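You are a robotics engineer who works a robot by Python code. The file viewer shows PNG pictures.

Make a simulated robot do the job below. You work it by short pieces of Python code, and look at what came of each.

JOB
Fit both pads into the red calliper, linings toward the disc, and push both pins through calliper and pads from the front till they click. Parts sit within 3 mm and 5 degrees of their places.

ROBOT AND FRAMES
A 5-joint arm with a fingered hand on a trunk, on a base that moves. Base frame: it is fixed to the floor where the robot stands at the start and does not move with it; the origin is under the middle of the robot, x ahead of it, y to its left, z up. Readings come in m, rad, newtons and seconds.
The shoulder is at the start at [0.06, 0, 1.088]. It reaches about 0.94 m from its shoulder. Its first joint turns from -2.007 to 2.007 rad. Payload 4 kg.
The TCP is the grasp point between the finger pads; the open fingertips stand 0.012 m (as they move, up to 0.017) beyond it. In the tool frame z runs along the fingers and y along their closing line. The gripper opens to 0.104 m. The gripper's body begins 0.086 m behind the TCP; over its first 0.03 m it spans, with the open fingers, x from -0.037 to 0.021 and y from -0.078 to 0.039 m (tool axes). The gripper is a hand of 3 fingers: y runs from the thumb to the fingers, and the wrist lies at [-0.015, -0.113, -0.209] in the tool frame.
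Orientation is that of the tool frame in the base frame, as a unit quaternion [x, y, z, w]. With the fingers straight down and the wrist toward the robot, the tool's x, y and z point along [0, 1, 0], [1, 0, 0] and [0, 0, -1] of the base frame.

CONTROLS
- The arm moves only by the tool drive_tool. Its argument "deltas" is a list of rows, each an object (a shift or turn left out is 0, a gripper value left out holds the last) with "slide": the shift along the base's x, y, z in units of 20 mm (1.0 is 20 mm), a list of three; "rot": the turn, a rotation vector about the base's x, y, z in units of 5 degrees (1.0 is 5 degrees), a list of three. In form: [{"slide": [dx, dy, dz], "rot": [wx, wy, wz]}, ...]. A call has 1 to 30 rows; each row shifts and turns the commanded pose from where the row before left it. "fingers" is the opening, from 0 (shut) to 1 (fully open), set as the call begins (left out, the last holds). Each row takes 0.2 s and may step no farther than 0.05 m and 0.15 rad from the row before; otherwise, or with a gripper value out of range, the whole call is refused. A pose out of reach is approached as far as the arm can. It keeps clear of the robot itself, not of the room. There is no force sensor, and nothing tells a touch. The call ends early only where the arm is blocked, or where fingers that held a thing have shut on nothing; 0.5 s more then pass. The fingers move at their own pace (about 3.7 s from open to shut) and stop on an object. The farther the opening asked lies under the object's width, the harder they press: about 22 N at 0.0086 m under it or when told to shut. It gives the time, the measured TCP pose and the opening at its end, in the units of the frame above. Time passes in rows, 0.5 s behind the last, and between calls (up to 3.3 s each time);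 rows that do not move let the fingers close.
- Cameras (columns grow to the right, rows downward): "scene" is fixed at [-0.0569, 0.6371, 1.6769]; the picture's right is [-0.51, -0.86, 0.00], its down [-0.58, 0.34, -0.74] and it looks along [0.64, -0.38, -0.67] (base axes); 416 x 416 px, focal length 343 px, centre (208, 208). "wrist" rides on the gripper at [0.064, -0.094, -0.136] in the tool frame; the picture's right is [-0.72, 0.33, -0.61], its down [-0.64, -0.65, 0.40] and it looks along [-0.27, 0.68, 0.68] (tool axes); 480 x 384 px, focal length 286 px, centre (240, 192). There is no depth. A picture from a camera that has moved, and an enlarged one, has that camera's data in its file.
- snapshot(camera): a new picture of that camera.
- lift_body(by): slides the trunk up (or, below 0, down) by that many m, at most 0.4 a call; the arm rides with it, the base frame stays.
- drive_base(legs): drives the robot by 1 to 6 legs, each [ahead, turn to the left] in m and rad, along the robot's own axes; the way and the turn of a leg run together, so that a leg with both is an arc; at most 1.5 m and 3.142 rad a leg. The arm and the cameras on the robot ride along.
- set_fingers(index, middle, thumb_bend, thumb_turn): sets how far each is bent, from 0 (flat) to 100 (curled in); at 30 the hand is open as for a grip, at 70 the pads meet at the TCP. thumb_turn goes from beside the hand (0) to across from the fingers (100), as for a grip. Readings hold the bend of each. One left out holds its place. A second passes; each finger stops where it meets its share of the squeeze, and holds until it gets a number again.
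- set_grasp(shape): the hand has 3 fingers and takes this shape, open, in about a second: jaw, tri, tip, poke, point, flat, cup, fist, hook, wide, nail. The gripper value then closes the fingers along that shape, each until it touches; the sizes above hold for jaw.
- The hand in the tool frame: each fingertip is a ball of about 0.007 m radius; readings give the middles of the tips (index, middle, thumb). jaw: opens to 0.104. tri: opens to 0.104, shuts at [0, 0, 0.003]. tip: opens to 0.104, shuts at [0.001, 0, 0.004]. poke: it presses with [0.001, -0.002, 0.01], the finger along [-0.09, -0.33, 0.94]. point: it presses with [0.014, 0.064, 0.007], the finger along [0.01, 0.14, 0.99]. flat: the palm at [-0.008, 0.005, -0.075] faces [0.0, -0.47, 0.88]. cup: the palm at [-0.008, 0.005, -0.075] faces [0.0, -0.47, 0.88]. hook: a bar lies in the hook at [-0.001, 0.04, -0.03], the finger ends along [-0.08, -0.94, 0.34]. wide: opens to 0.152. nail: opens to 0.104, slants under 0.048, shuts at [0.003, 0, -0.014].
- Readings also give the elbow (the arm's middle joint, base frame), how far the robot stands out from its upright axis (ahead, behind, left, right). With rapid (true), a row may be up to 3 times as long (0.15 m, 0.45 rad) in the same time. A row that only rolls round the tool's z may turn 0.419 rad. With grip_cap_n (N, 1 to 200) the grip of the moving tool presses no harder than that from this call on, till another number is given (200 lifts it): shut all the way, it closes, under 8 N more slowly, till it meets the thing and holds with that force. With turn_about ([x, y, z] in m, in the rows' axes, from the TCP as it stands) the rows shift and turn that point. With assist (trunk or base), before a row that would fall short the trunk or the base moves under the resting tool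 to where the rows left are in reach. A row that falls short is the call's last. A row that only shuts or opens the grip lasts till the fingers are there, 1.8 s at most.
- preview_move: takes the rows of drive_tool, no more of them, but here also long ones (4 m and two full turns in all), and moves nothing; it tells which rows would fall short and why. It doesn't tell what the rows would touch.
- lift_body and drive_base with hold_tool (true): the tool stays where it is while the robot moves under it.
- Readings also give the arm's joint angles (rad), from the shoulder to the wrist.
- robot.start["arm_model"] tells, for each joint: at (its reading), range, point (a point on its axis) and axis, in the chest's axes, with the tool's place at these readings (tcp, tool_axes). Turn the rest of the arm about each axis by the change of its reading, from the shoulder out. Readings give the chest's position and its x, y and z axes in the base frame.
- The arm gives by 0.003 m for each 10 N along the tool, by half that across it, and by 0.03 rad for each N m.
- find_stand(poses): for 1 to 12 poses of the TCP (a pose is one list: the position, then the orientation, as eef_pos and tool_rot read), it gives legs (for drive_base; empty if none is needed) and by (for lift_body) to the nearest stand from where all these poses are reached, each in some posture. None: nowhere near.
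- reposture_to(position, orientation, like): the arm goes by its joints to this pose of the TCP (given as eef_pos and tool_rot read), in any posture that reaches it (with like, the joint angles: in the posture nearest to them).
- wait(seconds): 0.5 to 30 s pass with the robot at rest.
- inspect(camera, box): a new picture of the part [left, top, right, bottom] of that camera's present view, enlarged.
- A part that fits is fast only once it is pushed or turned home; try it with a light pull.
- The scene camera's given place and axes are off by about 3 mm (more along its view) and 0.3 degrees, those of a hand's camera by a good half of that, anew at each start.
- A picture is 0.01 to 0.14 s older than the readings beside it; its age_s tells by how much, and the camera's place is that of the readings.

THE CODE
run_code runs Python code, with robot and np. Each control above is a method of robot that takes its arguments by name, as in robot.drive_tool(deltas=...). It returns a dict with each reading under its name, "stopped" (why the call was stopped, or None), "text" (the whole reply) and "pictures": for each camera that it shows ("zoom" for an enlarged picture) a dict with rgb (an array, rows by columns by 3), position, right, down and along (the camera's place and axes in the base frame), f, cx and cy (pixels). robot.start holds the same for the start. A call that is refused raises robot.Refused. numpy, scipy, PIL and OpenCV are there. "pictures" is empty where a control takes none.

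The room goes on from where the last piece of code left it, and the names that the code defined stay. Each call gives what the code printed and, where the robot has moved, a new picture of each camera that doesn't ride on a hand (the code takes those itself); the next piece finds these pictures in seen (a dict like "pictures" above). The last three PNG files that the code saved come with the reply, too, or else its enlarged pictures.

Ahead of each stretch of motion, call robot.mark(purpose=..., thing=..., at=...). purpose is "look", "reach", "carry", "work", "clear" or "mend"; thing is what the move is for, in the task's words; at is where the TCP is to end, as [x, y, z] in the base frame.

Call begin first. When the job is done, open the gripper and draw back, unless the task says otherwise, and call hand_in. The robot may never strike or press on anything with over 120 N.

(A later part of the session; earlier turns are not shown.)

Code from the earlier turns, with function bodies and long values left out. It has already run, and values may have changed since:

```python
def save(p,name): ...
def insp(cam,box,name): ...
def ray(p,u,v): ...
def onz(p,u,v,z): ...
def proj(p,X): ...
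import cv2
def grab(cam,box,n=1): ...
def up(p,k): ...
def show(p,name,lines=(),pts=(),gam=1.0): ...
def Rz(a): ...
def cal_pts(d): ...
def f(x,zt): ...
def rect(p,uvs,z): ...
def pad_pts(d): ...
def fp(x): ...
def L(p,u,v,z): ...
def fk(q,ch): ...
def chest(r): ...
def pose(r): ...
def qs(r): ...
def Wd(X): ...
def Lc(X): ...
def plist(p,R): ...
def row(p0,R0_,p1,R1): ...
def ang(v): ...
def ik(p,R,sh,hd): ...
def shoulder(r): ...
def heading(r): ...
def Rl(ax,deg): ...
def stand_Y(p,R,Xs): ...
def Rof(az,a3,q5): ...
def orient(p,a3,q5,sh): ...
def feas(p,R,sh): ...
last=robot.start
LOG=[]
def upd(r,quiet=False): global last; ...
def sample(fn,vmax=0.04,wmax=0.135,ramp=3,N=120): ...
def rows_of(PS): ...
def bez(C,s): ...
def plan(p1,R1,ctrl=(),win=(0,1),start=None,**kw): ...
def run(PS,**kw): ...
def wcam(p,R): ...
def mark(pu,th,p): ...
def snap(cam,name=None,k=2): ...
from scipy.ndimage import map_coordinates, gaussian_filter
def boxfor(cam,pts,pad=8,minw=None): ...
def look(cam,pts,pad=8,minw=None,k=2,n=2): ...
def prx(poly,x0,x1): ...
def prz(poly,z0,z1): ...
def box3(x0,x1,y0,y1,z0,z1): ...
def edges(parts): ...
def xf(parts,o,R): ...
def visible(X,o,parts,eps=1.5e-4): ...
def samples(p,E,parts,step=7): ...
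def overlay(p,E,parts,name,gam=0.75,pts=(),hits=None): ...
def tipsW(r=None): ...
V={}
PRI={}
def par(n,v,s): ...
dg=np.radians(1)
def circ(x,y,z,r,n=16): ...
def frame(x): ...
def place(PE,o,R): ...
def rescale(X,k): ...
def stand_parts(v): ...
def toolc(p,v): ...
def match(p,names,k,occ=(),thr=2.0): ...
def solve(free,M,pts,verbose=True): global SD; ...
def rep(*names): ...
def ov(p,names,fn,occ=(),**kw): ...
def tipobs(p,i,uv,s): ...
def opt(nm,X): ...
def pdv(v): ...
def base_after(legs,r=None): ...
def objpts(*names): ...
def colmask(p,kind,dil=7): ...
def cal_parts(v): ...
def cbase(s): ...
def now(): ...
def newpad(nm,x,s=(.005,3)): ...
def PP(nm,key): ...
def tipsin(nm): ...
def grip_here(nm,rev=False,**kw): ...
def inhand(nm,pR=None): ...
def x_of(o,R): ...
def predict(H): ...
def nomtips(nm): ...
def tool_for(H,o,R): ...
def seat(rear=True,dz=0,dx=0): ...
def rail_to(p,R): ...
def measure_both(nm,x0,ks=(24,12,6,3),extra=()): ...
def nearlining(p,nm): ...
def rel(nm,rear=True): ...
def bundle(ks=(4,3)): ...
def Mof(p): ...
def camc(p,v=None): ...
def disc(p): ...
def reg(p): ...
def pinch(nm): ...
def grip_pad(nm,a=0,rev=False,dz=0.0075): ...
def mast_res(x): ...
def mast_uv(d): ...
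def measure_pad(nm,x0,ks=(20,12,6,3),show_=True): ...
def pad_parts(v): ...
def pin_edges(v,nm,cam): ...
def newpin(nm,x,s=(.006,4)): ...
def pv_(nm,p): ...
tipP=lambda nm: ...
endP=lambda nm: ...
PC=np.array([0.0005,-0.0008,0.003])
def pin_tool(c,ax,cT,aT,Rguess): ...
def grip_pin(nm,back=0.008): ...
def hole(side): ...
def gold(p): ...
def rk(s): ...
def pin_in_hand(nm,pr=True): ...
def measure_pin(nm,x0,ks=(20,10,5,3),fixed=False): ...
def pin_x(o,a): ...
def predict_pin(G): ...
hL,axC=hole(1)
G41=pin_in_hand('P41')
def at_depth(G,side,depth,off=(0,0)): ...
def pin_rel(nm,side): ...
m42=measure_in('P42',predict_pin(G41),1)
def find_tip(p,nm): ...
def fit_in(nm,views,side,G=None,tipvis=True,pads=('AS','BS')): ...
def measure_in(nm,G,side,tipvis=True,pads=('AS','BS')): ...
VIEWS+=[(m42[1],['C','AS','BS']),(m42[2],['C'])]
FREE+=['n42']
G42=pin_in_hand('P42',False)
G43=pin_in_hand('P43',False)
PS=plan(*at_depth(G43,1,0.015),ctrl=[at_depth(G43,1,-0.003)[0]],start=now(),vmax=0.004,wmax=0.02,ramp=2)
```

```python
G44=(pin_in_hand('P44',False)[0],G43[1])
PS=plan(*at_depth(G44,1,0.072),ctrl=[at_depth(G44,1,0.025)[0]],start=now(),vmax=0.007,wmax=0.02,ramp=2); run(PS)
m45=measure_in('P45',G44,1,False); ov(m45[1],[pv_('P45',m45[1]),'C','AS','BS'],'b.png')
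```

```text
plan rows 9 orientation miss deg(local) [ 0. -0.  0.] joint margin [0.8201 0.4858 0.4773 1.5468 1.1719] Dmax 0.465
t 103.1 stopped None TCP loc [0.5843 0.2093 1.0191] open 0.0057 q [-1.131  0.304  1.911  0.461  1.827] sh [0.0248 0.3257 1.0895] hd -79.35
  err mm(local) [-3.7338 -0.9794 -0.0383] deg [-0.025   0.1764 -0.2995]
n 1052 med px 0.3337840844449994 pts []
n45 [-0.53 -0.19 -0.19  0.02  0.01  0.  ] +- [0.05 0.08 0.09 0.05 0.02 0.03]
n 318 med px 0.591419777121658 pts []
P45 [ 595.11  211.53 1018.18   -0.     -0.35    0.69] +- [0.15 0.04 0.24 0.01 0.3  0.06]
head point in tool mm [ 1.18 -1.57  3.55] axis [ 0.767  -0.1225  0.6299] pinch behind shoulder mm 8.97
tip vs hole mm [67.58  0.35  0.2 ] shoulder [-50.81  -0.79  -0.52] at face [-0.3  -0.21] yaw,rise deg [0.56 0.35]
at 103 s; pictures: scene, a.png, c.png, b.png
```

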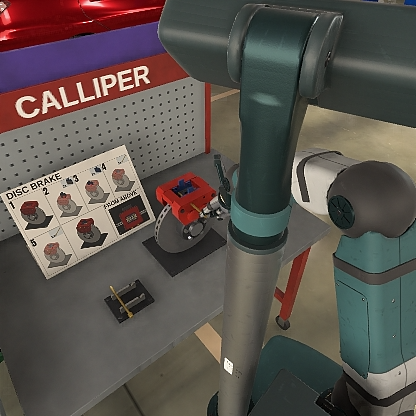

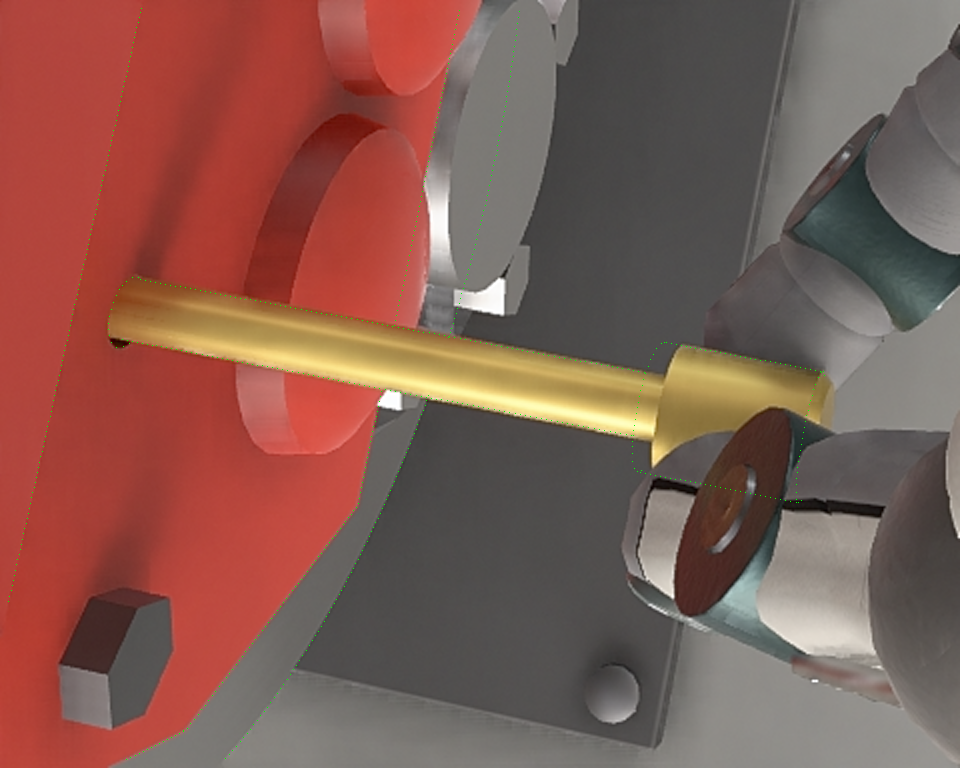

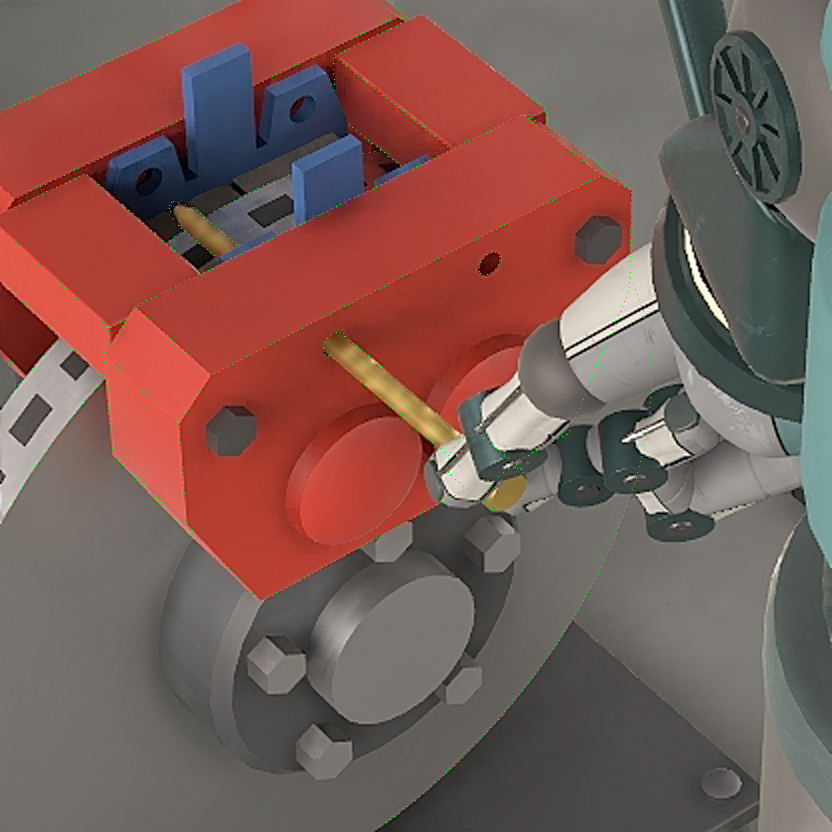

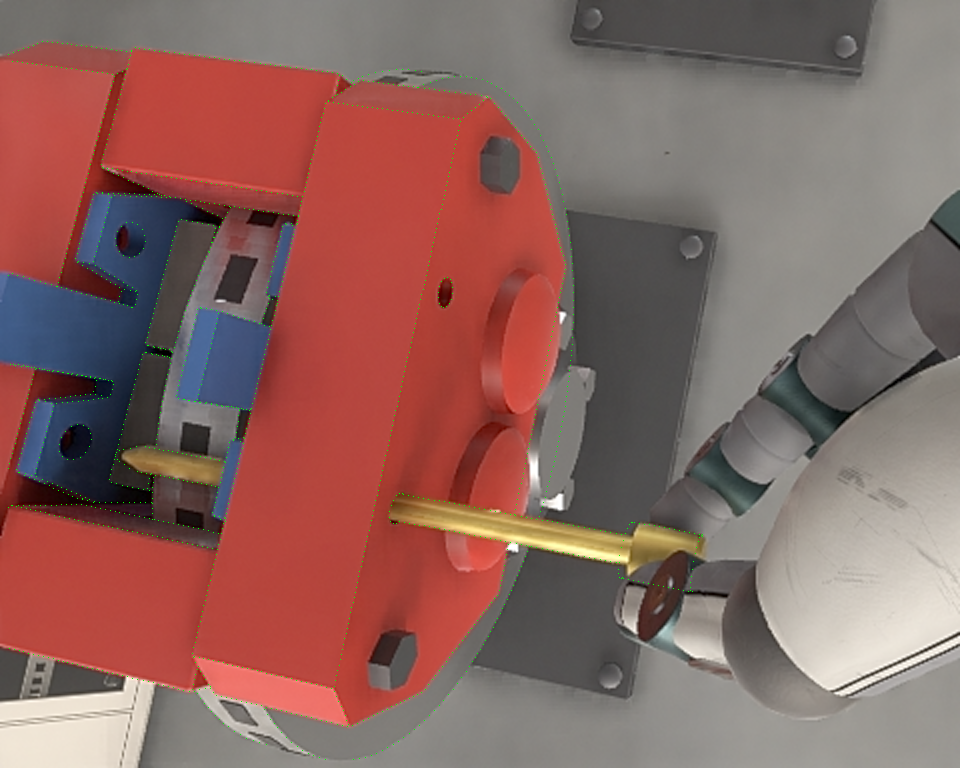

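```python
print(last['text']); print(LOG[-2]['text'])
for r_ in LOG[-6:]: print(Lc(fk(qs(r_),chest(r_))[0]),Lc(pose(r_)[0]))
def fit_in(nm,views,side,G=None,tipvis=True,pads=('AS','BS')):
    a,c,t,b=views
    if G is not None:
        V[nm]=predict_pin(G); PRI[nm]=(V[nm].copy(),np.array([.003,.001,.001,1e-4,4*dg,4*dg]))
    if tipvis: solve([nm],[],[(p,tipP(nm),find_tip(p,nm),3) for p in (a,b)],True)
    G_=[gold(p) for p in (a,t,b,c)]; names=[pv_(nm,p) for p in G_]
    def allm(k): return sum([match(p,[q],k*(2 if p is G_[1] else 1),['C',*pads]) for p,q in zip(G_,names)],[])
    for k in (9,6): solve([nm],allm(k),[],False)
    if not tipvis:   # search along the axis
        x0=V[nm].copy(); best=[]
        for dx in np.arange(-.009,.004,.0005):
            V[nm]=x0+np.r_[dx*Lc(frame(x0)[1][:,0]),0,0,0]; best.append((sum(((m[2]>1)&(m[2]!=4)&(m[2]!=5)).sum() for m in sum([match(p,[q],3,['C',*pads],thr=5) for p,q in zip(G_,names)],[])),dx))
        dx=max(best)[1]; V[nm]=x0+np.r_[dx*Lc(frame(x0)[1][:,0]),0,0,0]
    for k in (5,4,3): solve([nm],allm(k),[],k==3)
    rep(nm); pin_in_hand(nm); pin_rel(nm,side)
    for p,q,fn in zip((a,t if tipvis else c,b),(names[0],names[1 if tipvis else 3],names[2]),('a.png','b.png','c.png')): ov(p,[q,'C',*pads],fn)
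fit_in('P45',m45,1,G44,False)
```

```text
time: 103.1
eef_pos: [0.548, 0.2915, 1.0191]
tool_rot: [0.901, -0.096, 0.276, -0.319]
opening: 0.0057
shape: tip
bend: [68.0, 100.0, 66.0, 100.0]
fingertips: [[0.001, 0.008, 0.0038], [-0.0081, -0.0018, -0.0576], [-0.0003, -0.0121, 0.0023]]
joint angles: [-1.131, 0.304, 0.0, 1.911, 0.0, 0.461, 1.827]
elbow: [0.1132, 0.3116, 1.4016]
joints allow a turn about the tool's z of: [0.0, 0.0]
trunk travel left (down, up): [-0.601, 0.389]
robot x, y, heading: [-0.0437, 0.3843, -1.24]
stands out: [0.343, 0.286, 0.545, 0.326]
chest position: [-0.0418, 0.3827, 1.0894]
chest axes: [[0.3227, -0.9465, 0.0002], [0.9465, 0.3227, 0.0007], [-0.0007, -0.0001, 1.0]]
time: 101.0
eef_pos: [0.4959, 0.2859, 1.0191]
tool_rot: [0.904, -0.091, 0.277, -0.313]
opening: 0.0057
shape: tip
bend: [69.0, 100.0, 66.0, 100.0]
fingertips: [[0.001, 0.008, 0.0038], [-0.0081, -0.0018, -0.0576], [0.0014, -0.0117, 0.0016]]
joint angles: [-1.107, 0.171, 0.0, 2.089, 0.0, 0.41, 1.796]
elbow: [0.0694, 0.3111, 1.4137]
joints allow a turn about the tool's z of: [0.0, -0.524]
trunk travel left (down, up): [-0.601, 0.389]
robot x, y, heading: [-0.0437, 0.3843, -1.24]
stands out: [0.332, 0.286, 0.497, 0.326]
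chest position: [-0.042, 0.38, 1.0879]
chest axes: [[0.323, -0.9464, 0.0], [0.9464, 0.323, -0.0003], [0.0003, 0.0001, 1.0]]
[0.5771 0.4282 0.7895] [0.5775 0.431  0.7897]
[0.5761 0.4303 0.8072] [0.5768 0.4321 0.807 ]
[0.503  0.2085 1.0193] [0.5039 0.2099 1.0201]
[0.5121 0.2072 1.0183] [0.5128 0.2094 1.0186]
[0.5318 0.2096 1.0199] [0.532  0.2113 1.0191]
[0.584  0.2107 1.0198] [0.5843 0.2093 1.0191]
n 439 med px 0.5434054678143646 pts []
P45 [ 593.27  211.52 1018.23   -0.     -0.27    0.66] +- [0.1  0.04 0.24 0.01 0.21 0.05]
head point in tool mm [-0.21 -1.41  2.36] axis [ 0.7666 -0.1211  0.6306] pinch behind shoulder mm 7.13
tip vs hole mm [65.75  0.28  0.09] shoulder [-52.65  -0.79  -0.47] at face [-0.31 -0.22] yaw,rise deg [0.52 0.27]
at 103 s; pictures: a.png, b.png, c.png
```

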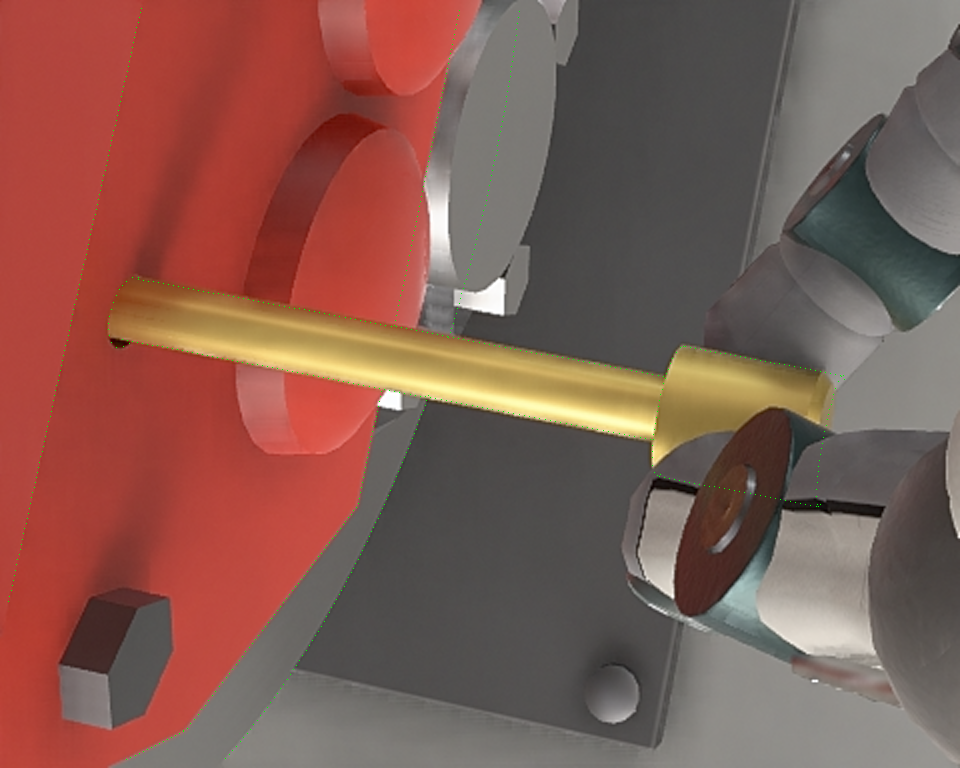

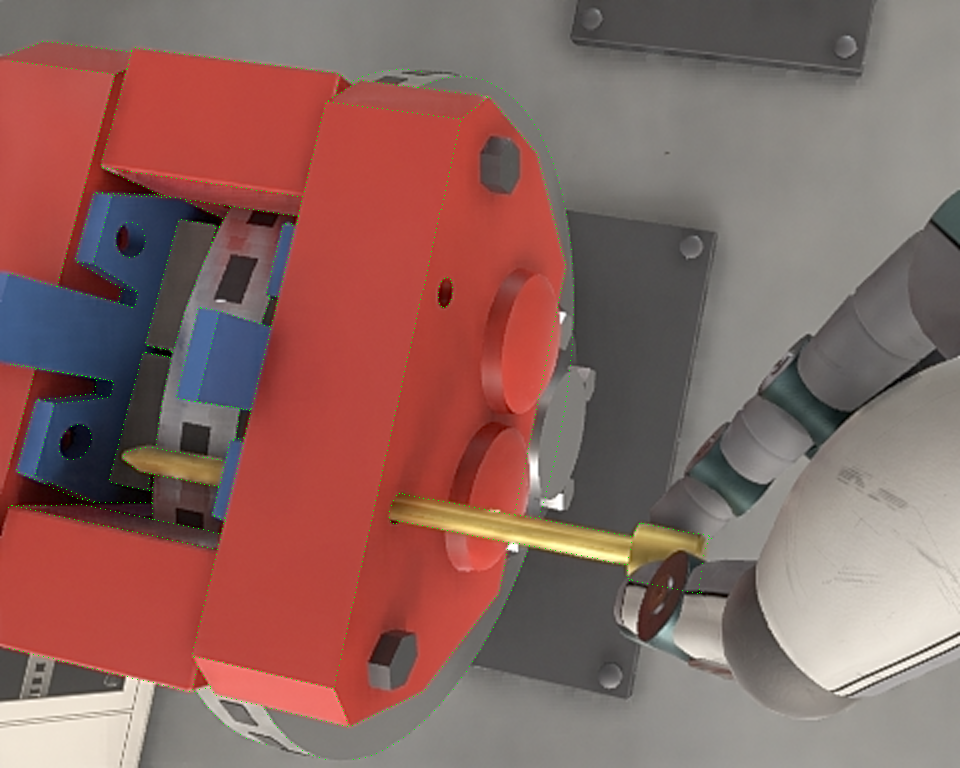

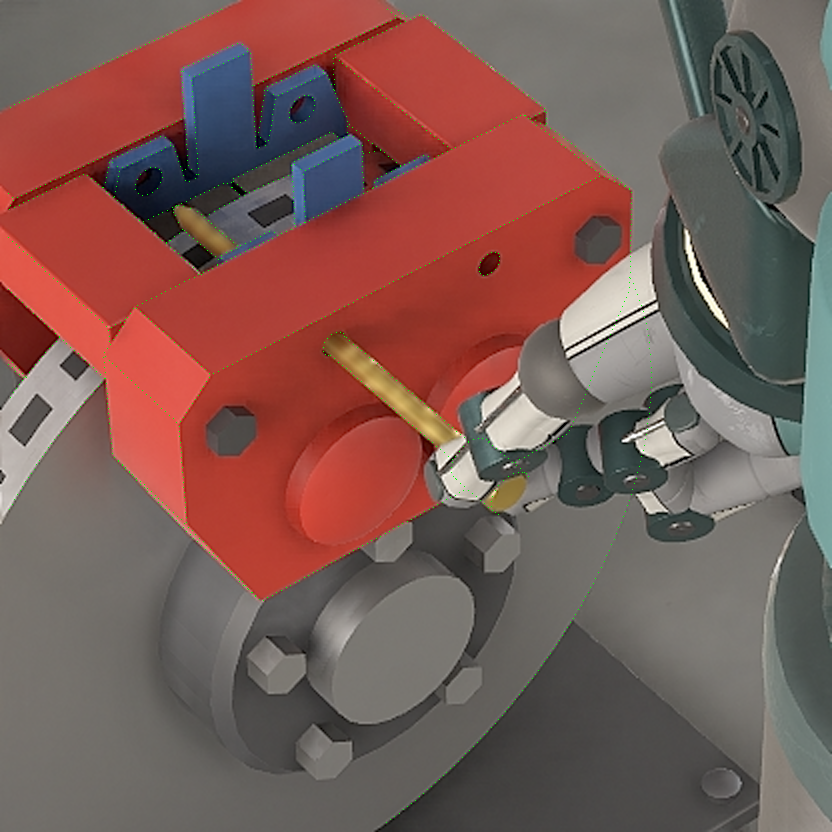

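```python
def check_pads(tag,files=('a.png','b.png')):
    o,R=frame(V['C']); win=np.array([o+R@[x,y,z] for x in (-.028,.028) for y in (-.042,.042) for z in (0.017,-.02)])
    a=look('wrist',win,4); b=look('scene',win,4); A,B='A'+tag,'B'+tag; newpad(A,V['AS'],(.001,1)); newpad(B,V['BS'],(.001,1))
    for p in (a,b): p['mask']=colmask(p,'b',9)&~colmask(p,'g',5)
    for k in (12,6,3): solve([A,B],match(a,[A,B],k,['C'])+match(b,[A,B],max(3,k/2),['C']),[],k==3)
    rel(A); rel(B,False)
    for p,fn in zip((a,b),files): ov(p,[A,B,'C'],fn)
    return a,b
q45=check_pads('45'); o,R=frame(V['P45']); show(look('wrist',[o+0.112*R[:,0]],30),'c.png',gam=.7)
```

```text
n 700 med px 0.3417359330439834 pts []
pad vs seat mm [ 0.07 -0.58  0.1 ] deg [-0.01  0.07 -0.58]
pad vs seat mm [-0.77  0.02  0.19] deg [0.04 0.01 0.04]
at 103 s; pictures: a.png, b.png, c.png
```

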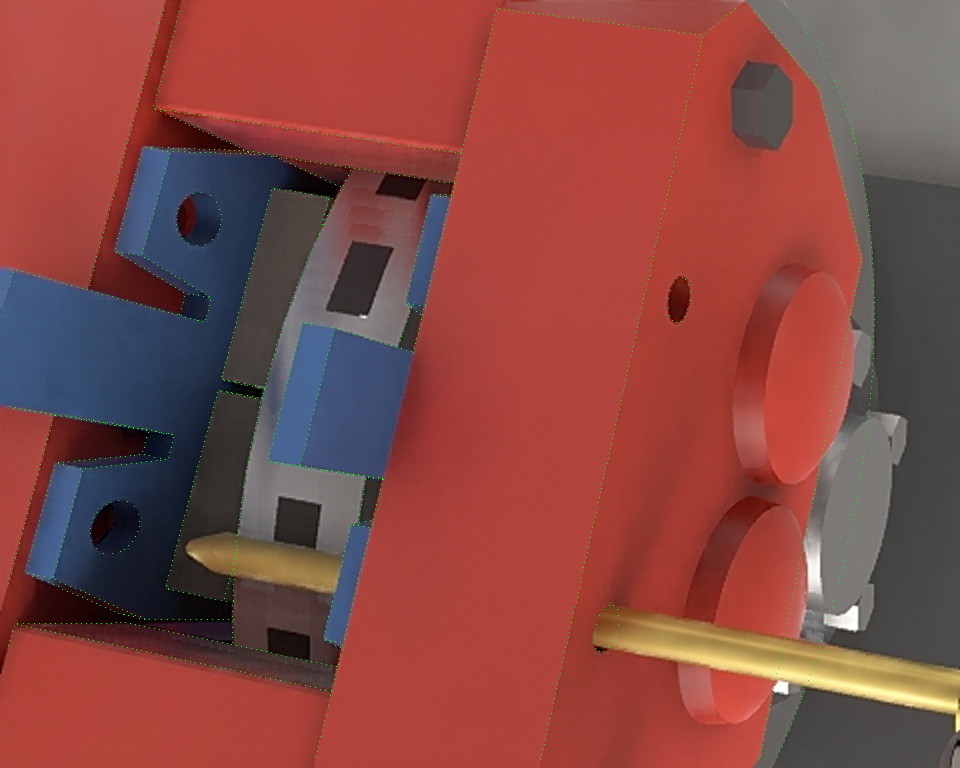

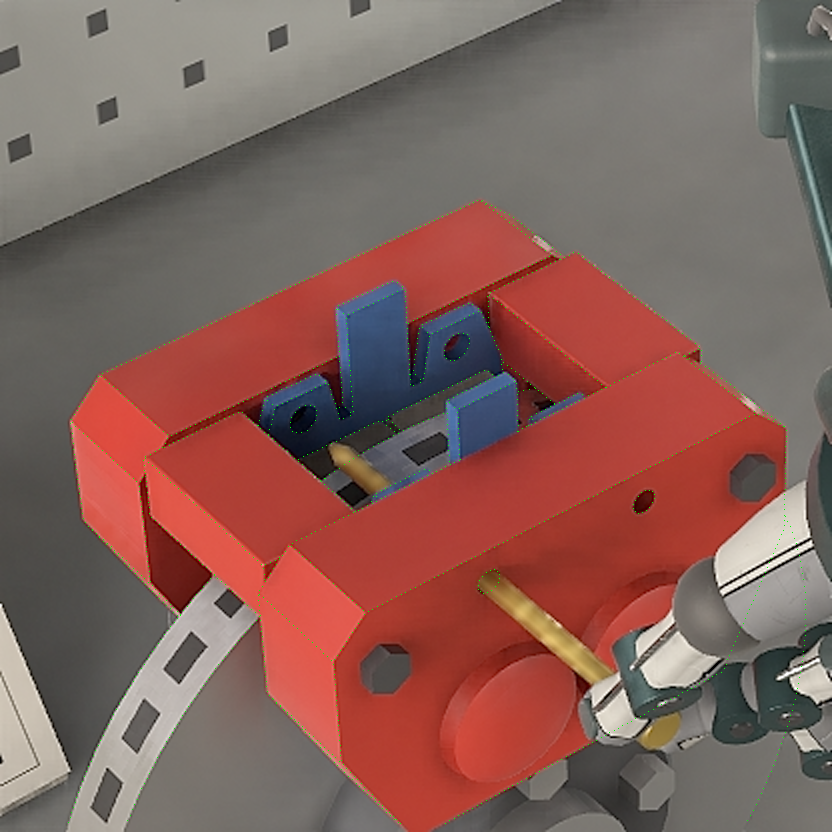

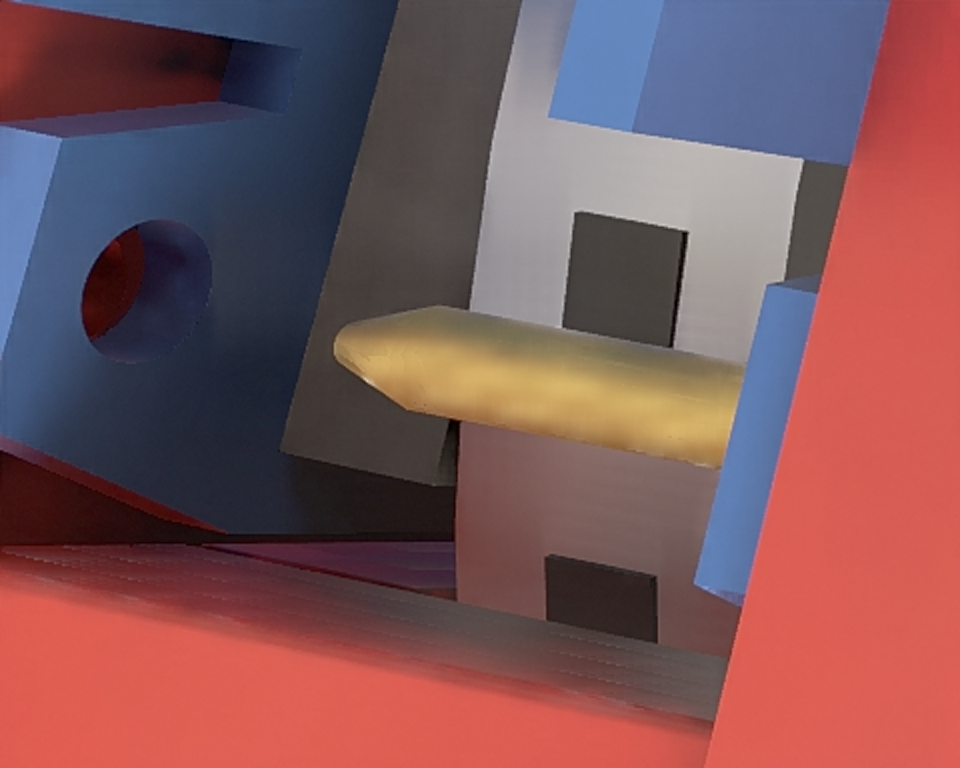

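```python
def push(dx,dy=0,dz=0,v=0.004):
    p_,R_=now(); d=axC*dx+Wd([0,dy,dz]); a=R_.T@axC; pt,Rt=pin_tool(p_+R_@PC+d,axC,PC,a,R_)
    return run(plan(pt,Rt,ctrl=[p_+Wd([0,dy,dz])+axC*dx*0.15],start=now(),vmax=v,wmax=0.02,ramp=2))
G45=pin_in_hand('P45',False); push(0.010,0.0008,0.0004)
m46=measure_in('P46',G45,1,False); print(last['chest axes'])
```

```text
plan rows 4 orientation miss deg(local) [ 0. -0. -0.] joint margin [0.8226 0.6184 0.6525 1.5381 1.1689] Dmax 0.471
t 104.1 stopped None TCP loc [0.594  0.2121 1.0189] open 0.0057 q [-1.138  0.326  1.876  0.473  1.834] sh [0.0247 0.3257 1.0895] hd -79.35
  err mm(local) [ 0.2447  2.0269 -0.4042] deg [ 0.0127 -0.0933  0.1644]
n 1180 med px 0.3559078155025721 pts []
n46 [-0.52 -1.27  1.08  0.03  0.04 -0.03] +- [0.04 0.07 0.08 0.04 0.02 0.03]
n 424 med px 0.8213424877558175 pts []
P46 [ 602.96  213.03 1019.23   -0.      0.28   -0.16] +- [0.12 0.04 0.29 0.01 0.25 0.07]
head point in tool mm [-0.07 -1.39  2.43] axis [ 0.7699 -0.1016  0.6301] pinch behind shoulder mm 7.26
tip vs hole mm [75.44  0.08 -0.05] shoulder [-42.96   0.69   0.53] at face [0.47 0.32] yaw,rise deg [-0.3  -0.28]
[[0.323, -0.9464, 0.0001], [0.9464, 0.323, 0.0009], [-0.0009, -0.0002, 1.0]]
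at 104 s; pictures: scene, a.png, b.png, c.png
```

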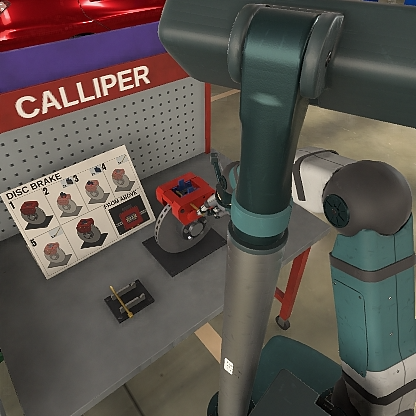

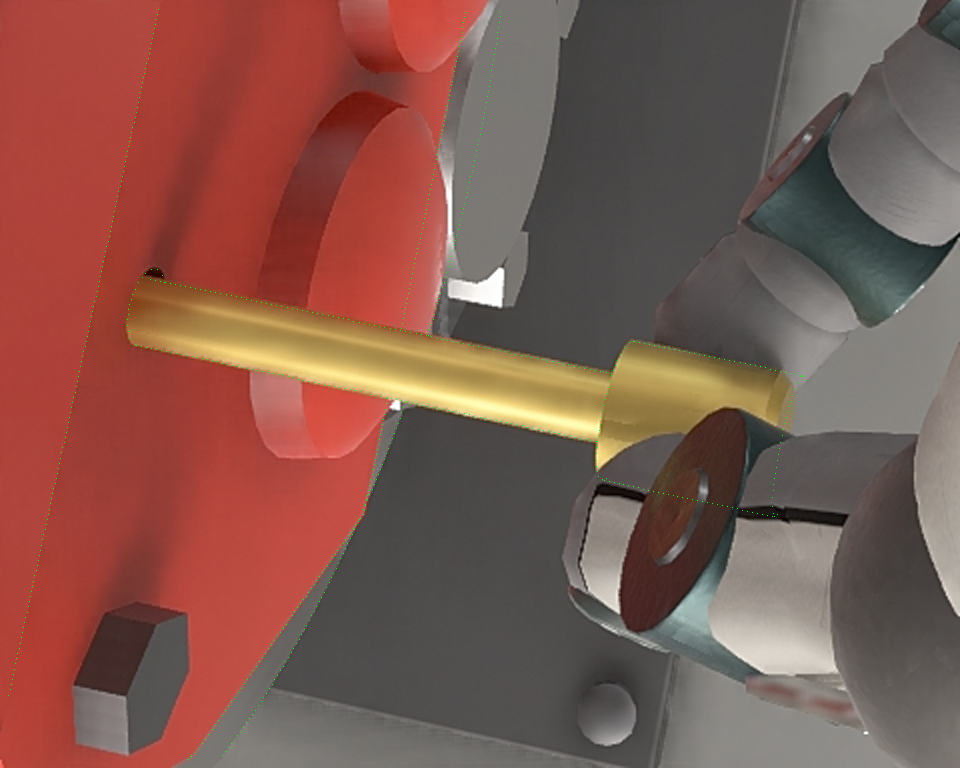

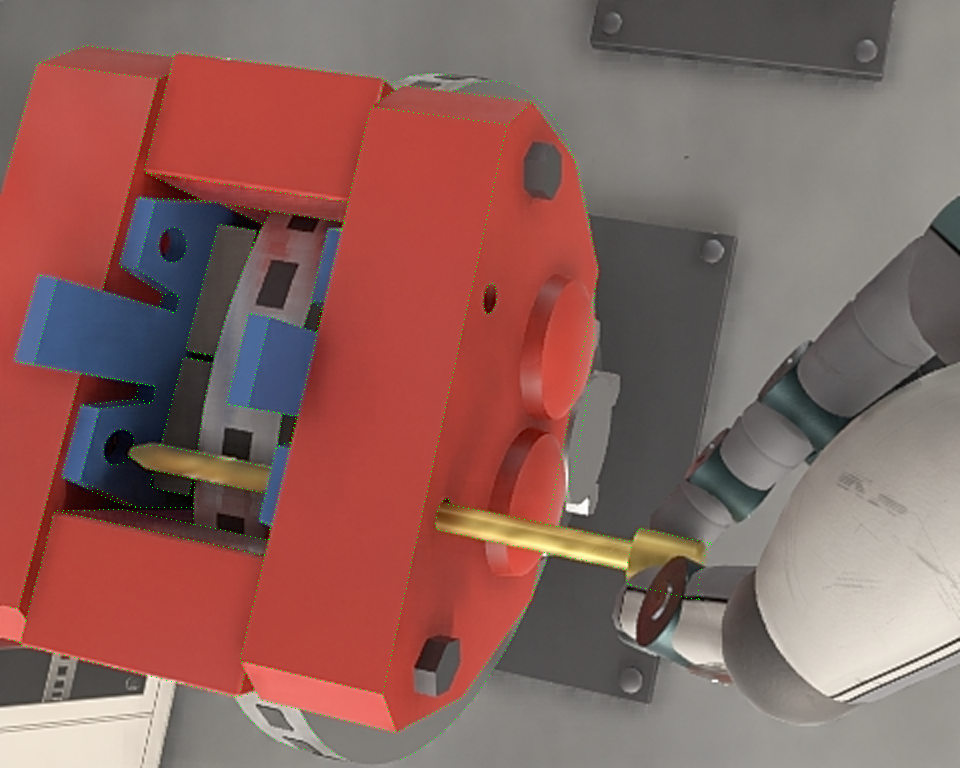

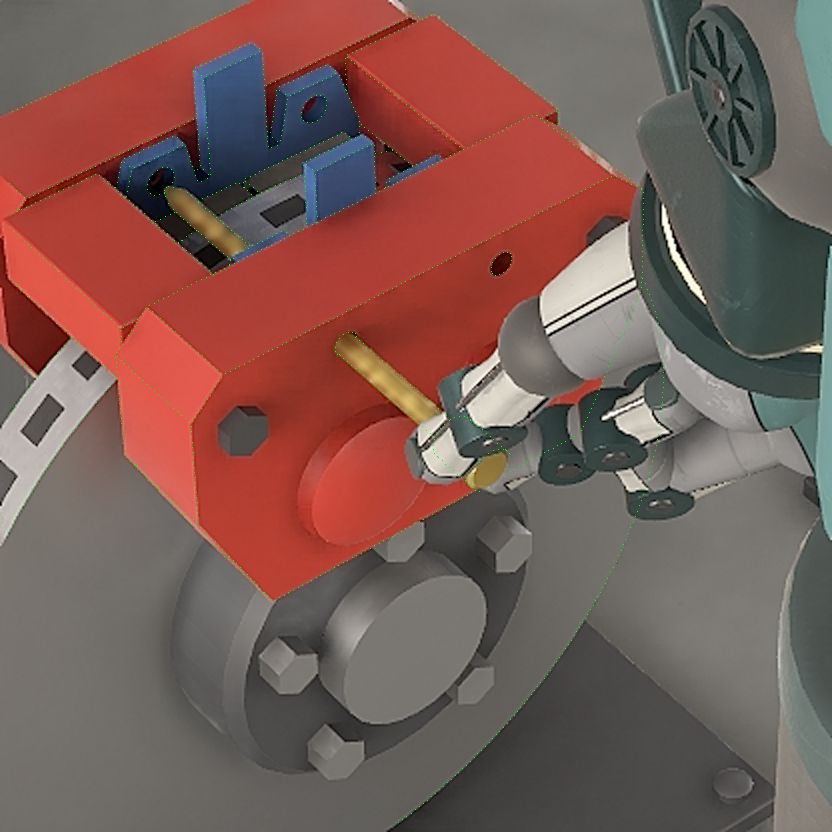

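```python
G46=pin_in_hand('P46',False); push(0.033,-0.0005,-0.0004,v=0.006)
m47=measure_in('P47',G46,1,False); print(last['chest axes'])
```

```text
plan rows 7 orientation miss deg(local) [ 0. -0.  0.] joint margin [0.8079 0.6398 0.6869 1.496  1.1552] Dmax 0.501
t 105.9 stopped None TCP loc [0.6265 0.2105 1.0177] open 0.0057 q [-1.15   0.412  1.752  0.513  1.848] sh [0.0246 0.3258 1.0895] hd -79.35
  err mm(local) [ 0.2058  0.0093 -1.872 ] deg [ 0.094   0.0115 -0.0605]
n 1108 med px 0.36087824201066154 pts []
n47 [-0.05 -0.18  0.83 -0.02 -0.05  0.05] +- [0.04 0.06 0.11 0.05 0.04 0.03]
n 284 med px 0.7489301995750237 pts []
P47 [ 636.34  212.25 1017.9    -0.     -0.55    0.24] +- [0.11 0.04 0.36 0.01 0.37 0.09]
head point in tool mm [ 0.23 -1.23  2.49] axis [ 0.7726 -0.1159  0.6242] pinch behind shoulder mm 7.52
tip vs hole mm [108.82   0.04   0.35] shoulder [-9.58 -0.17 -0.8 ] at face [-0.15 -0.71] yaw,rise deg [0.1  0.55]
[[0.323, -0.9464, 0.0002], [0.9464, 0.323, 0.001], [-0.001, -0.0001, 1.0]]
at 106 s; pictures: scene, a.png, b.png, c.png
```

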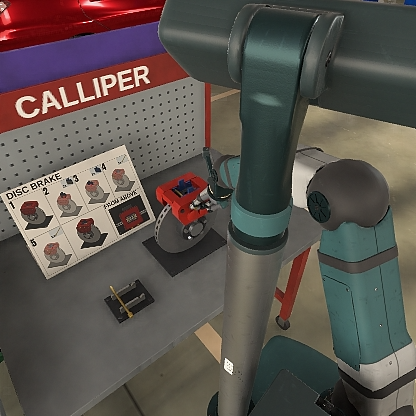

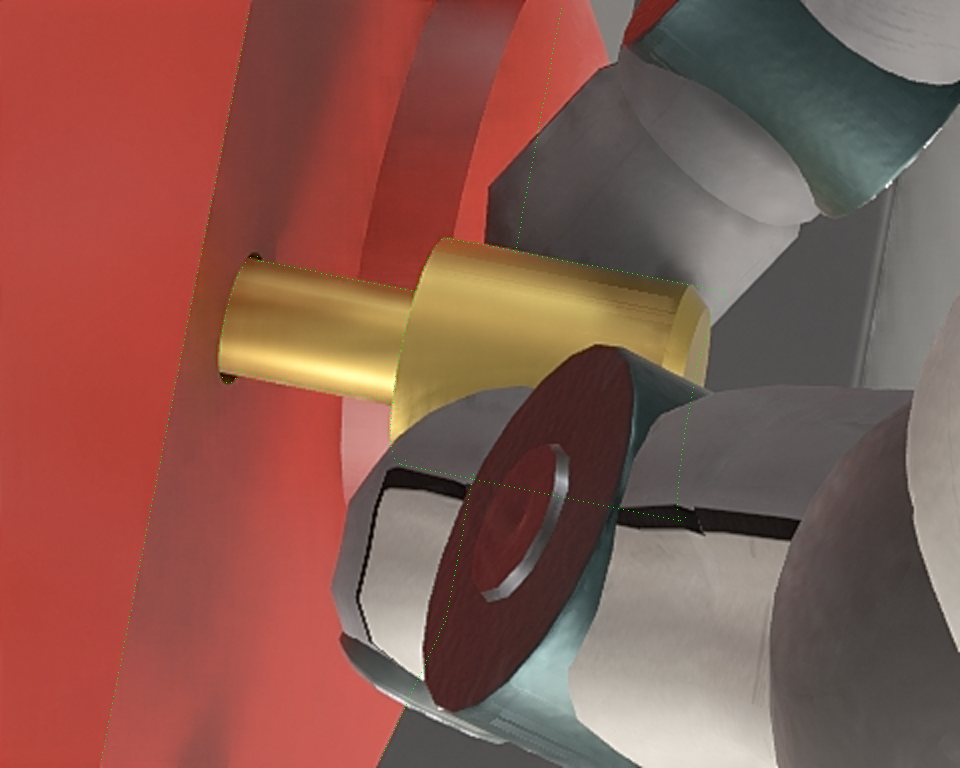

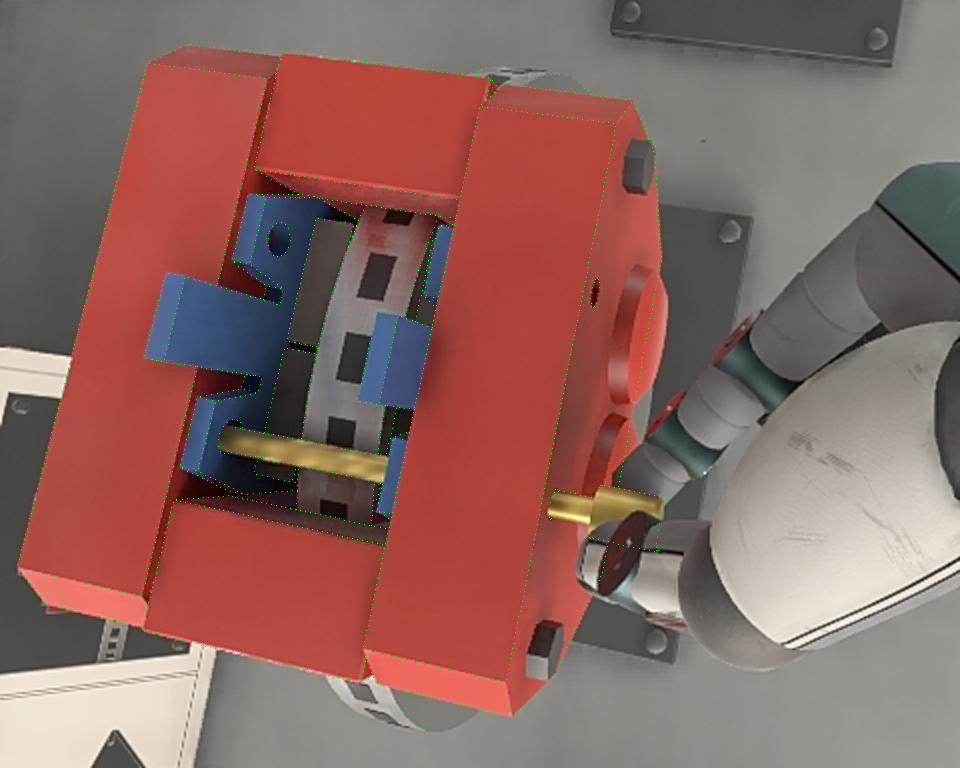

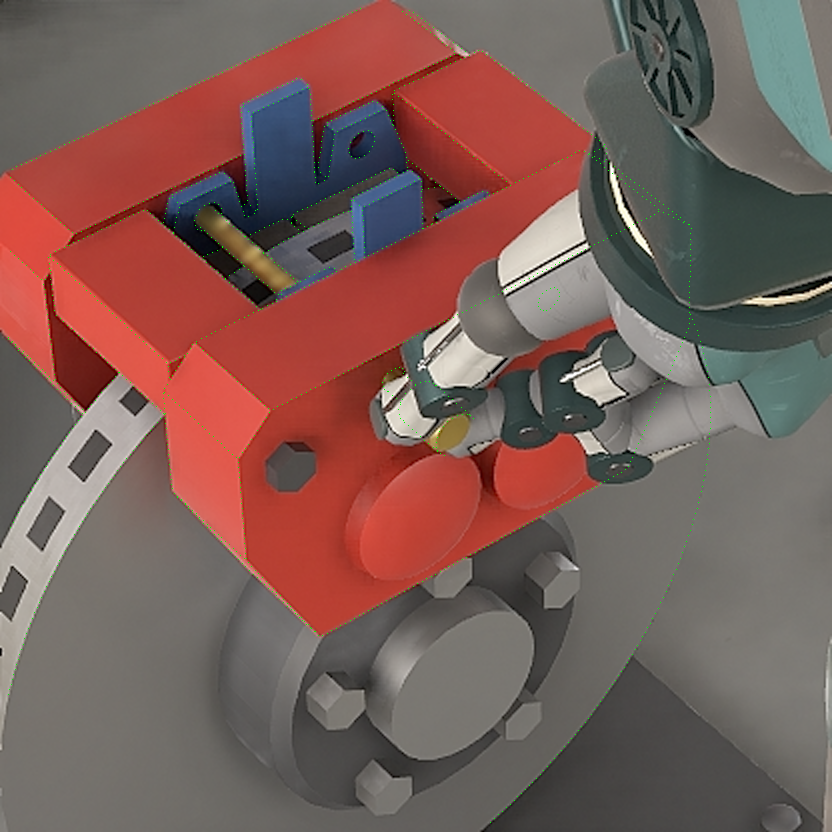

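```python
G47=pin_in_hand('P47',False); push(0.0115,0.0001,0.0006,v=0.003)
m48=measure_in('P48',G47,1,False); print(last['chest axes'],last['fingertips'])
```

```text
plan rows 5 orientation miss deg(local) [0. 0. 0.] joint margin [0.8035 0.7254 0.8108 1.481  1.1501] Dmax 0.512
t 107.2 stopped None TCP loc [0.6347 0.2104 1.02  ] open 0.0057 q [-1.155  0.435  1.71   0.531  1.854] sh [0.0228 0.3247 1.0887] hd -79.35
  err mm(local) [-3.2551 -0.033   0.8713] deg [0.0559 0.0858 0.1211]
n 1062 med px 0.33106114367369327 pts []
n48 [ 0.82  0.13  0.19  0.01 -0.09 -0.09] +- [0.03 0.06 0.11 0.05 0.04 0.03]
n 214 med px 0.5818005766450738 pts []
P48 [ 645.25  212.24 1019.1     0.      0.47    0.35] +- [0.1  0.03 0.32 0.01 0.38 0.1 ]
head point in tool mm [ 0.02 -0.9   2.53] axis [ 0.7642 -0.1055  0.6363] pinch behind shoulder mm 7.35
tip vs hole mm [117.73   0.23  -0.58] shoulder [-0.67 -0.2   0.4 ] at face [-0.2   0.39] yaw,rise deg [ 0.21 -0.47]
[[0.3227, -0.9465, 0.0002], [0.9465, 0.3227, 0.0019], [-0.0018, -0.0005, 1.0]] [[0.0004, 0.0095, 0.004], [-0.0081, -0.0018, -0.0576], [-0.0008, -0.0117, 0.0024]]
at 107 s; pictures: scene, a.png, b.png, c.png
```

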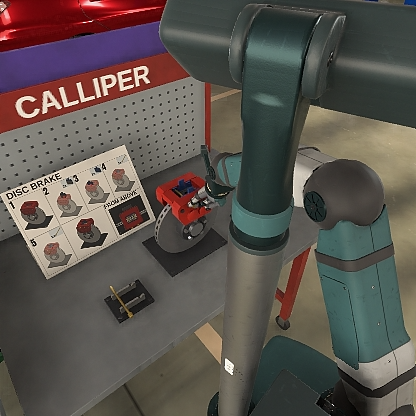

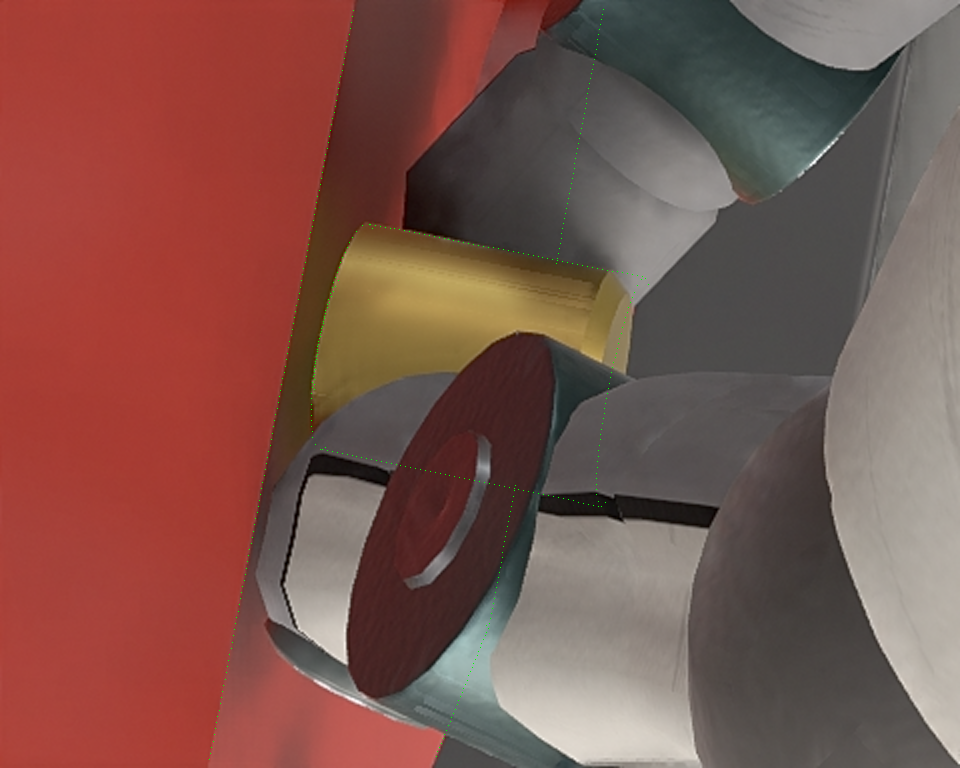

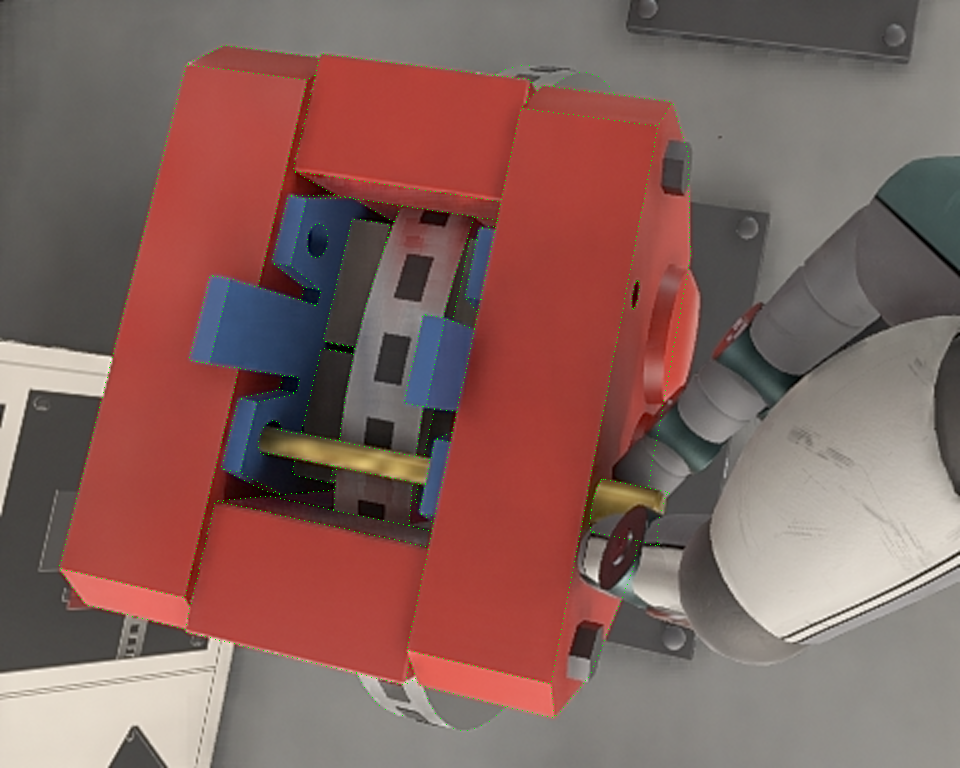

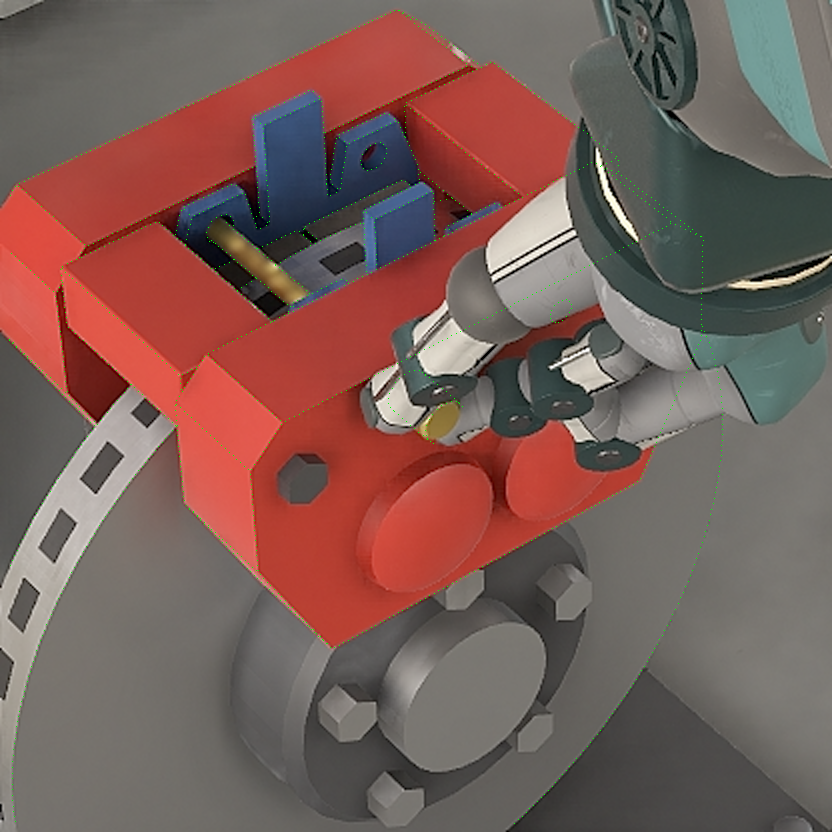

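```python
G48=pin_in_hand('P48',False); push(0.0035,0.0,-0.0002,v=0.002)
m49=measure_in('P49',G48,1,False); print(last['chest axes'],last['fingertips'])
```

```text
plan rows 3 orientation miss deg(local) [ 0. -0.  0.] joint margin [0.8008 0.7492 0.8553 1.473  1.1476] Dmax 0.515
t 107.8 stopped None TCP loc [0.6371 0.2103 1.0198] open 0.0057 q [-1.155  0.443  1.698  0.543  1.854] sh [0.0231 0.3254 1.0887] hd -79.35
  err mm(local) [-1.9082 -0.0635 -0.192 ] deg [ 0.0908  0.2558 -0.0807]
n 1061 med px 0.3551327634817623 pts []
n49 [-0.11 -0.26  0.9  -0.02 -0.04  0.04] +- [0.03 0.06 0.11 0.05 0.04 0.03]
n 224 med px 0.5352036411832533 pts []
P49 [ 645.89  212.17 1018.93    0.      0.18    0.43] +- [0.09 0.03 0.31 0.01 0.36 0.1 ]
head point in tool mm [-1.   -0.54  2.58] axis [ 0.7671 -0.1128  0.6315] pinch behind shoulder mm 6.56
tip vs hole mm [118.38   0.33  -0.13] shoulder [-0.02 -0.27  0.24] at face [-0.27  0.24] yaw,rise deg [ 0.29 -0.18]
[[0.3227, -0.9465, 0.0004], [0.9465, 0.3227, 0.0025], [-0.0025, -0.0005, 1.0]] [[0.0004, 0.0095, 0.004], [-0.0081, -0.0018, -0.0576], [-0.0027, -0.0109, 0.0023]]
at 108 s; pictures: scene, a.png, b.png, c.png
```

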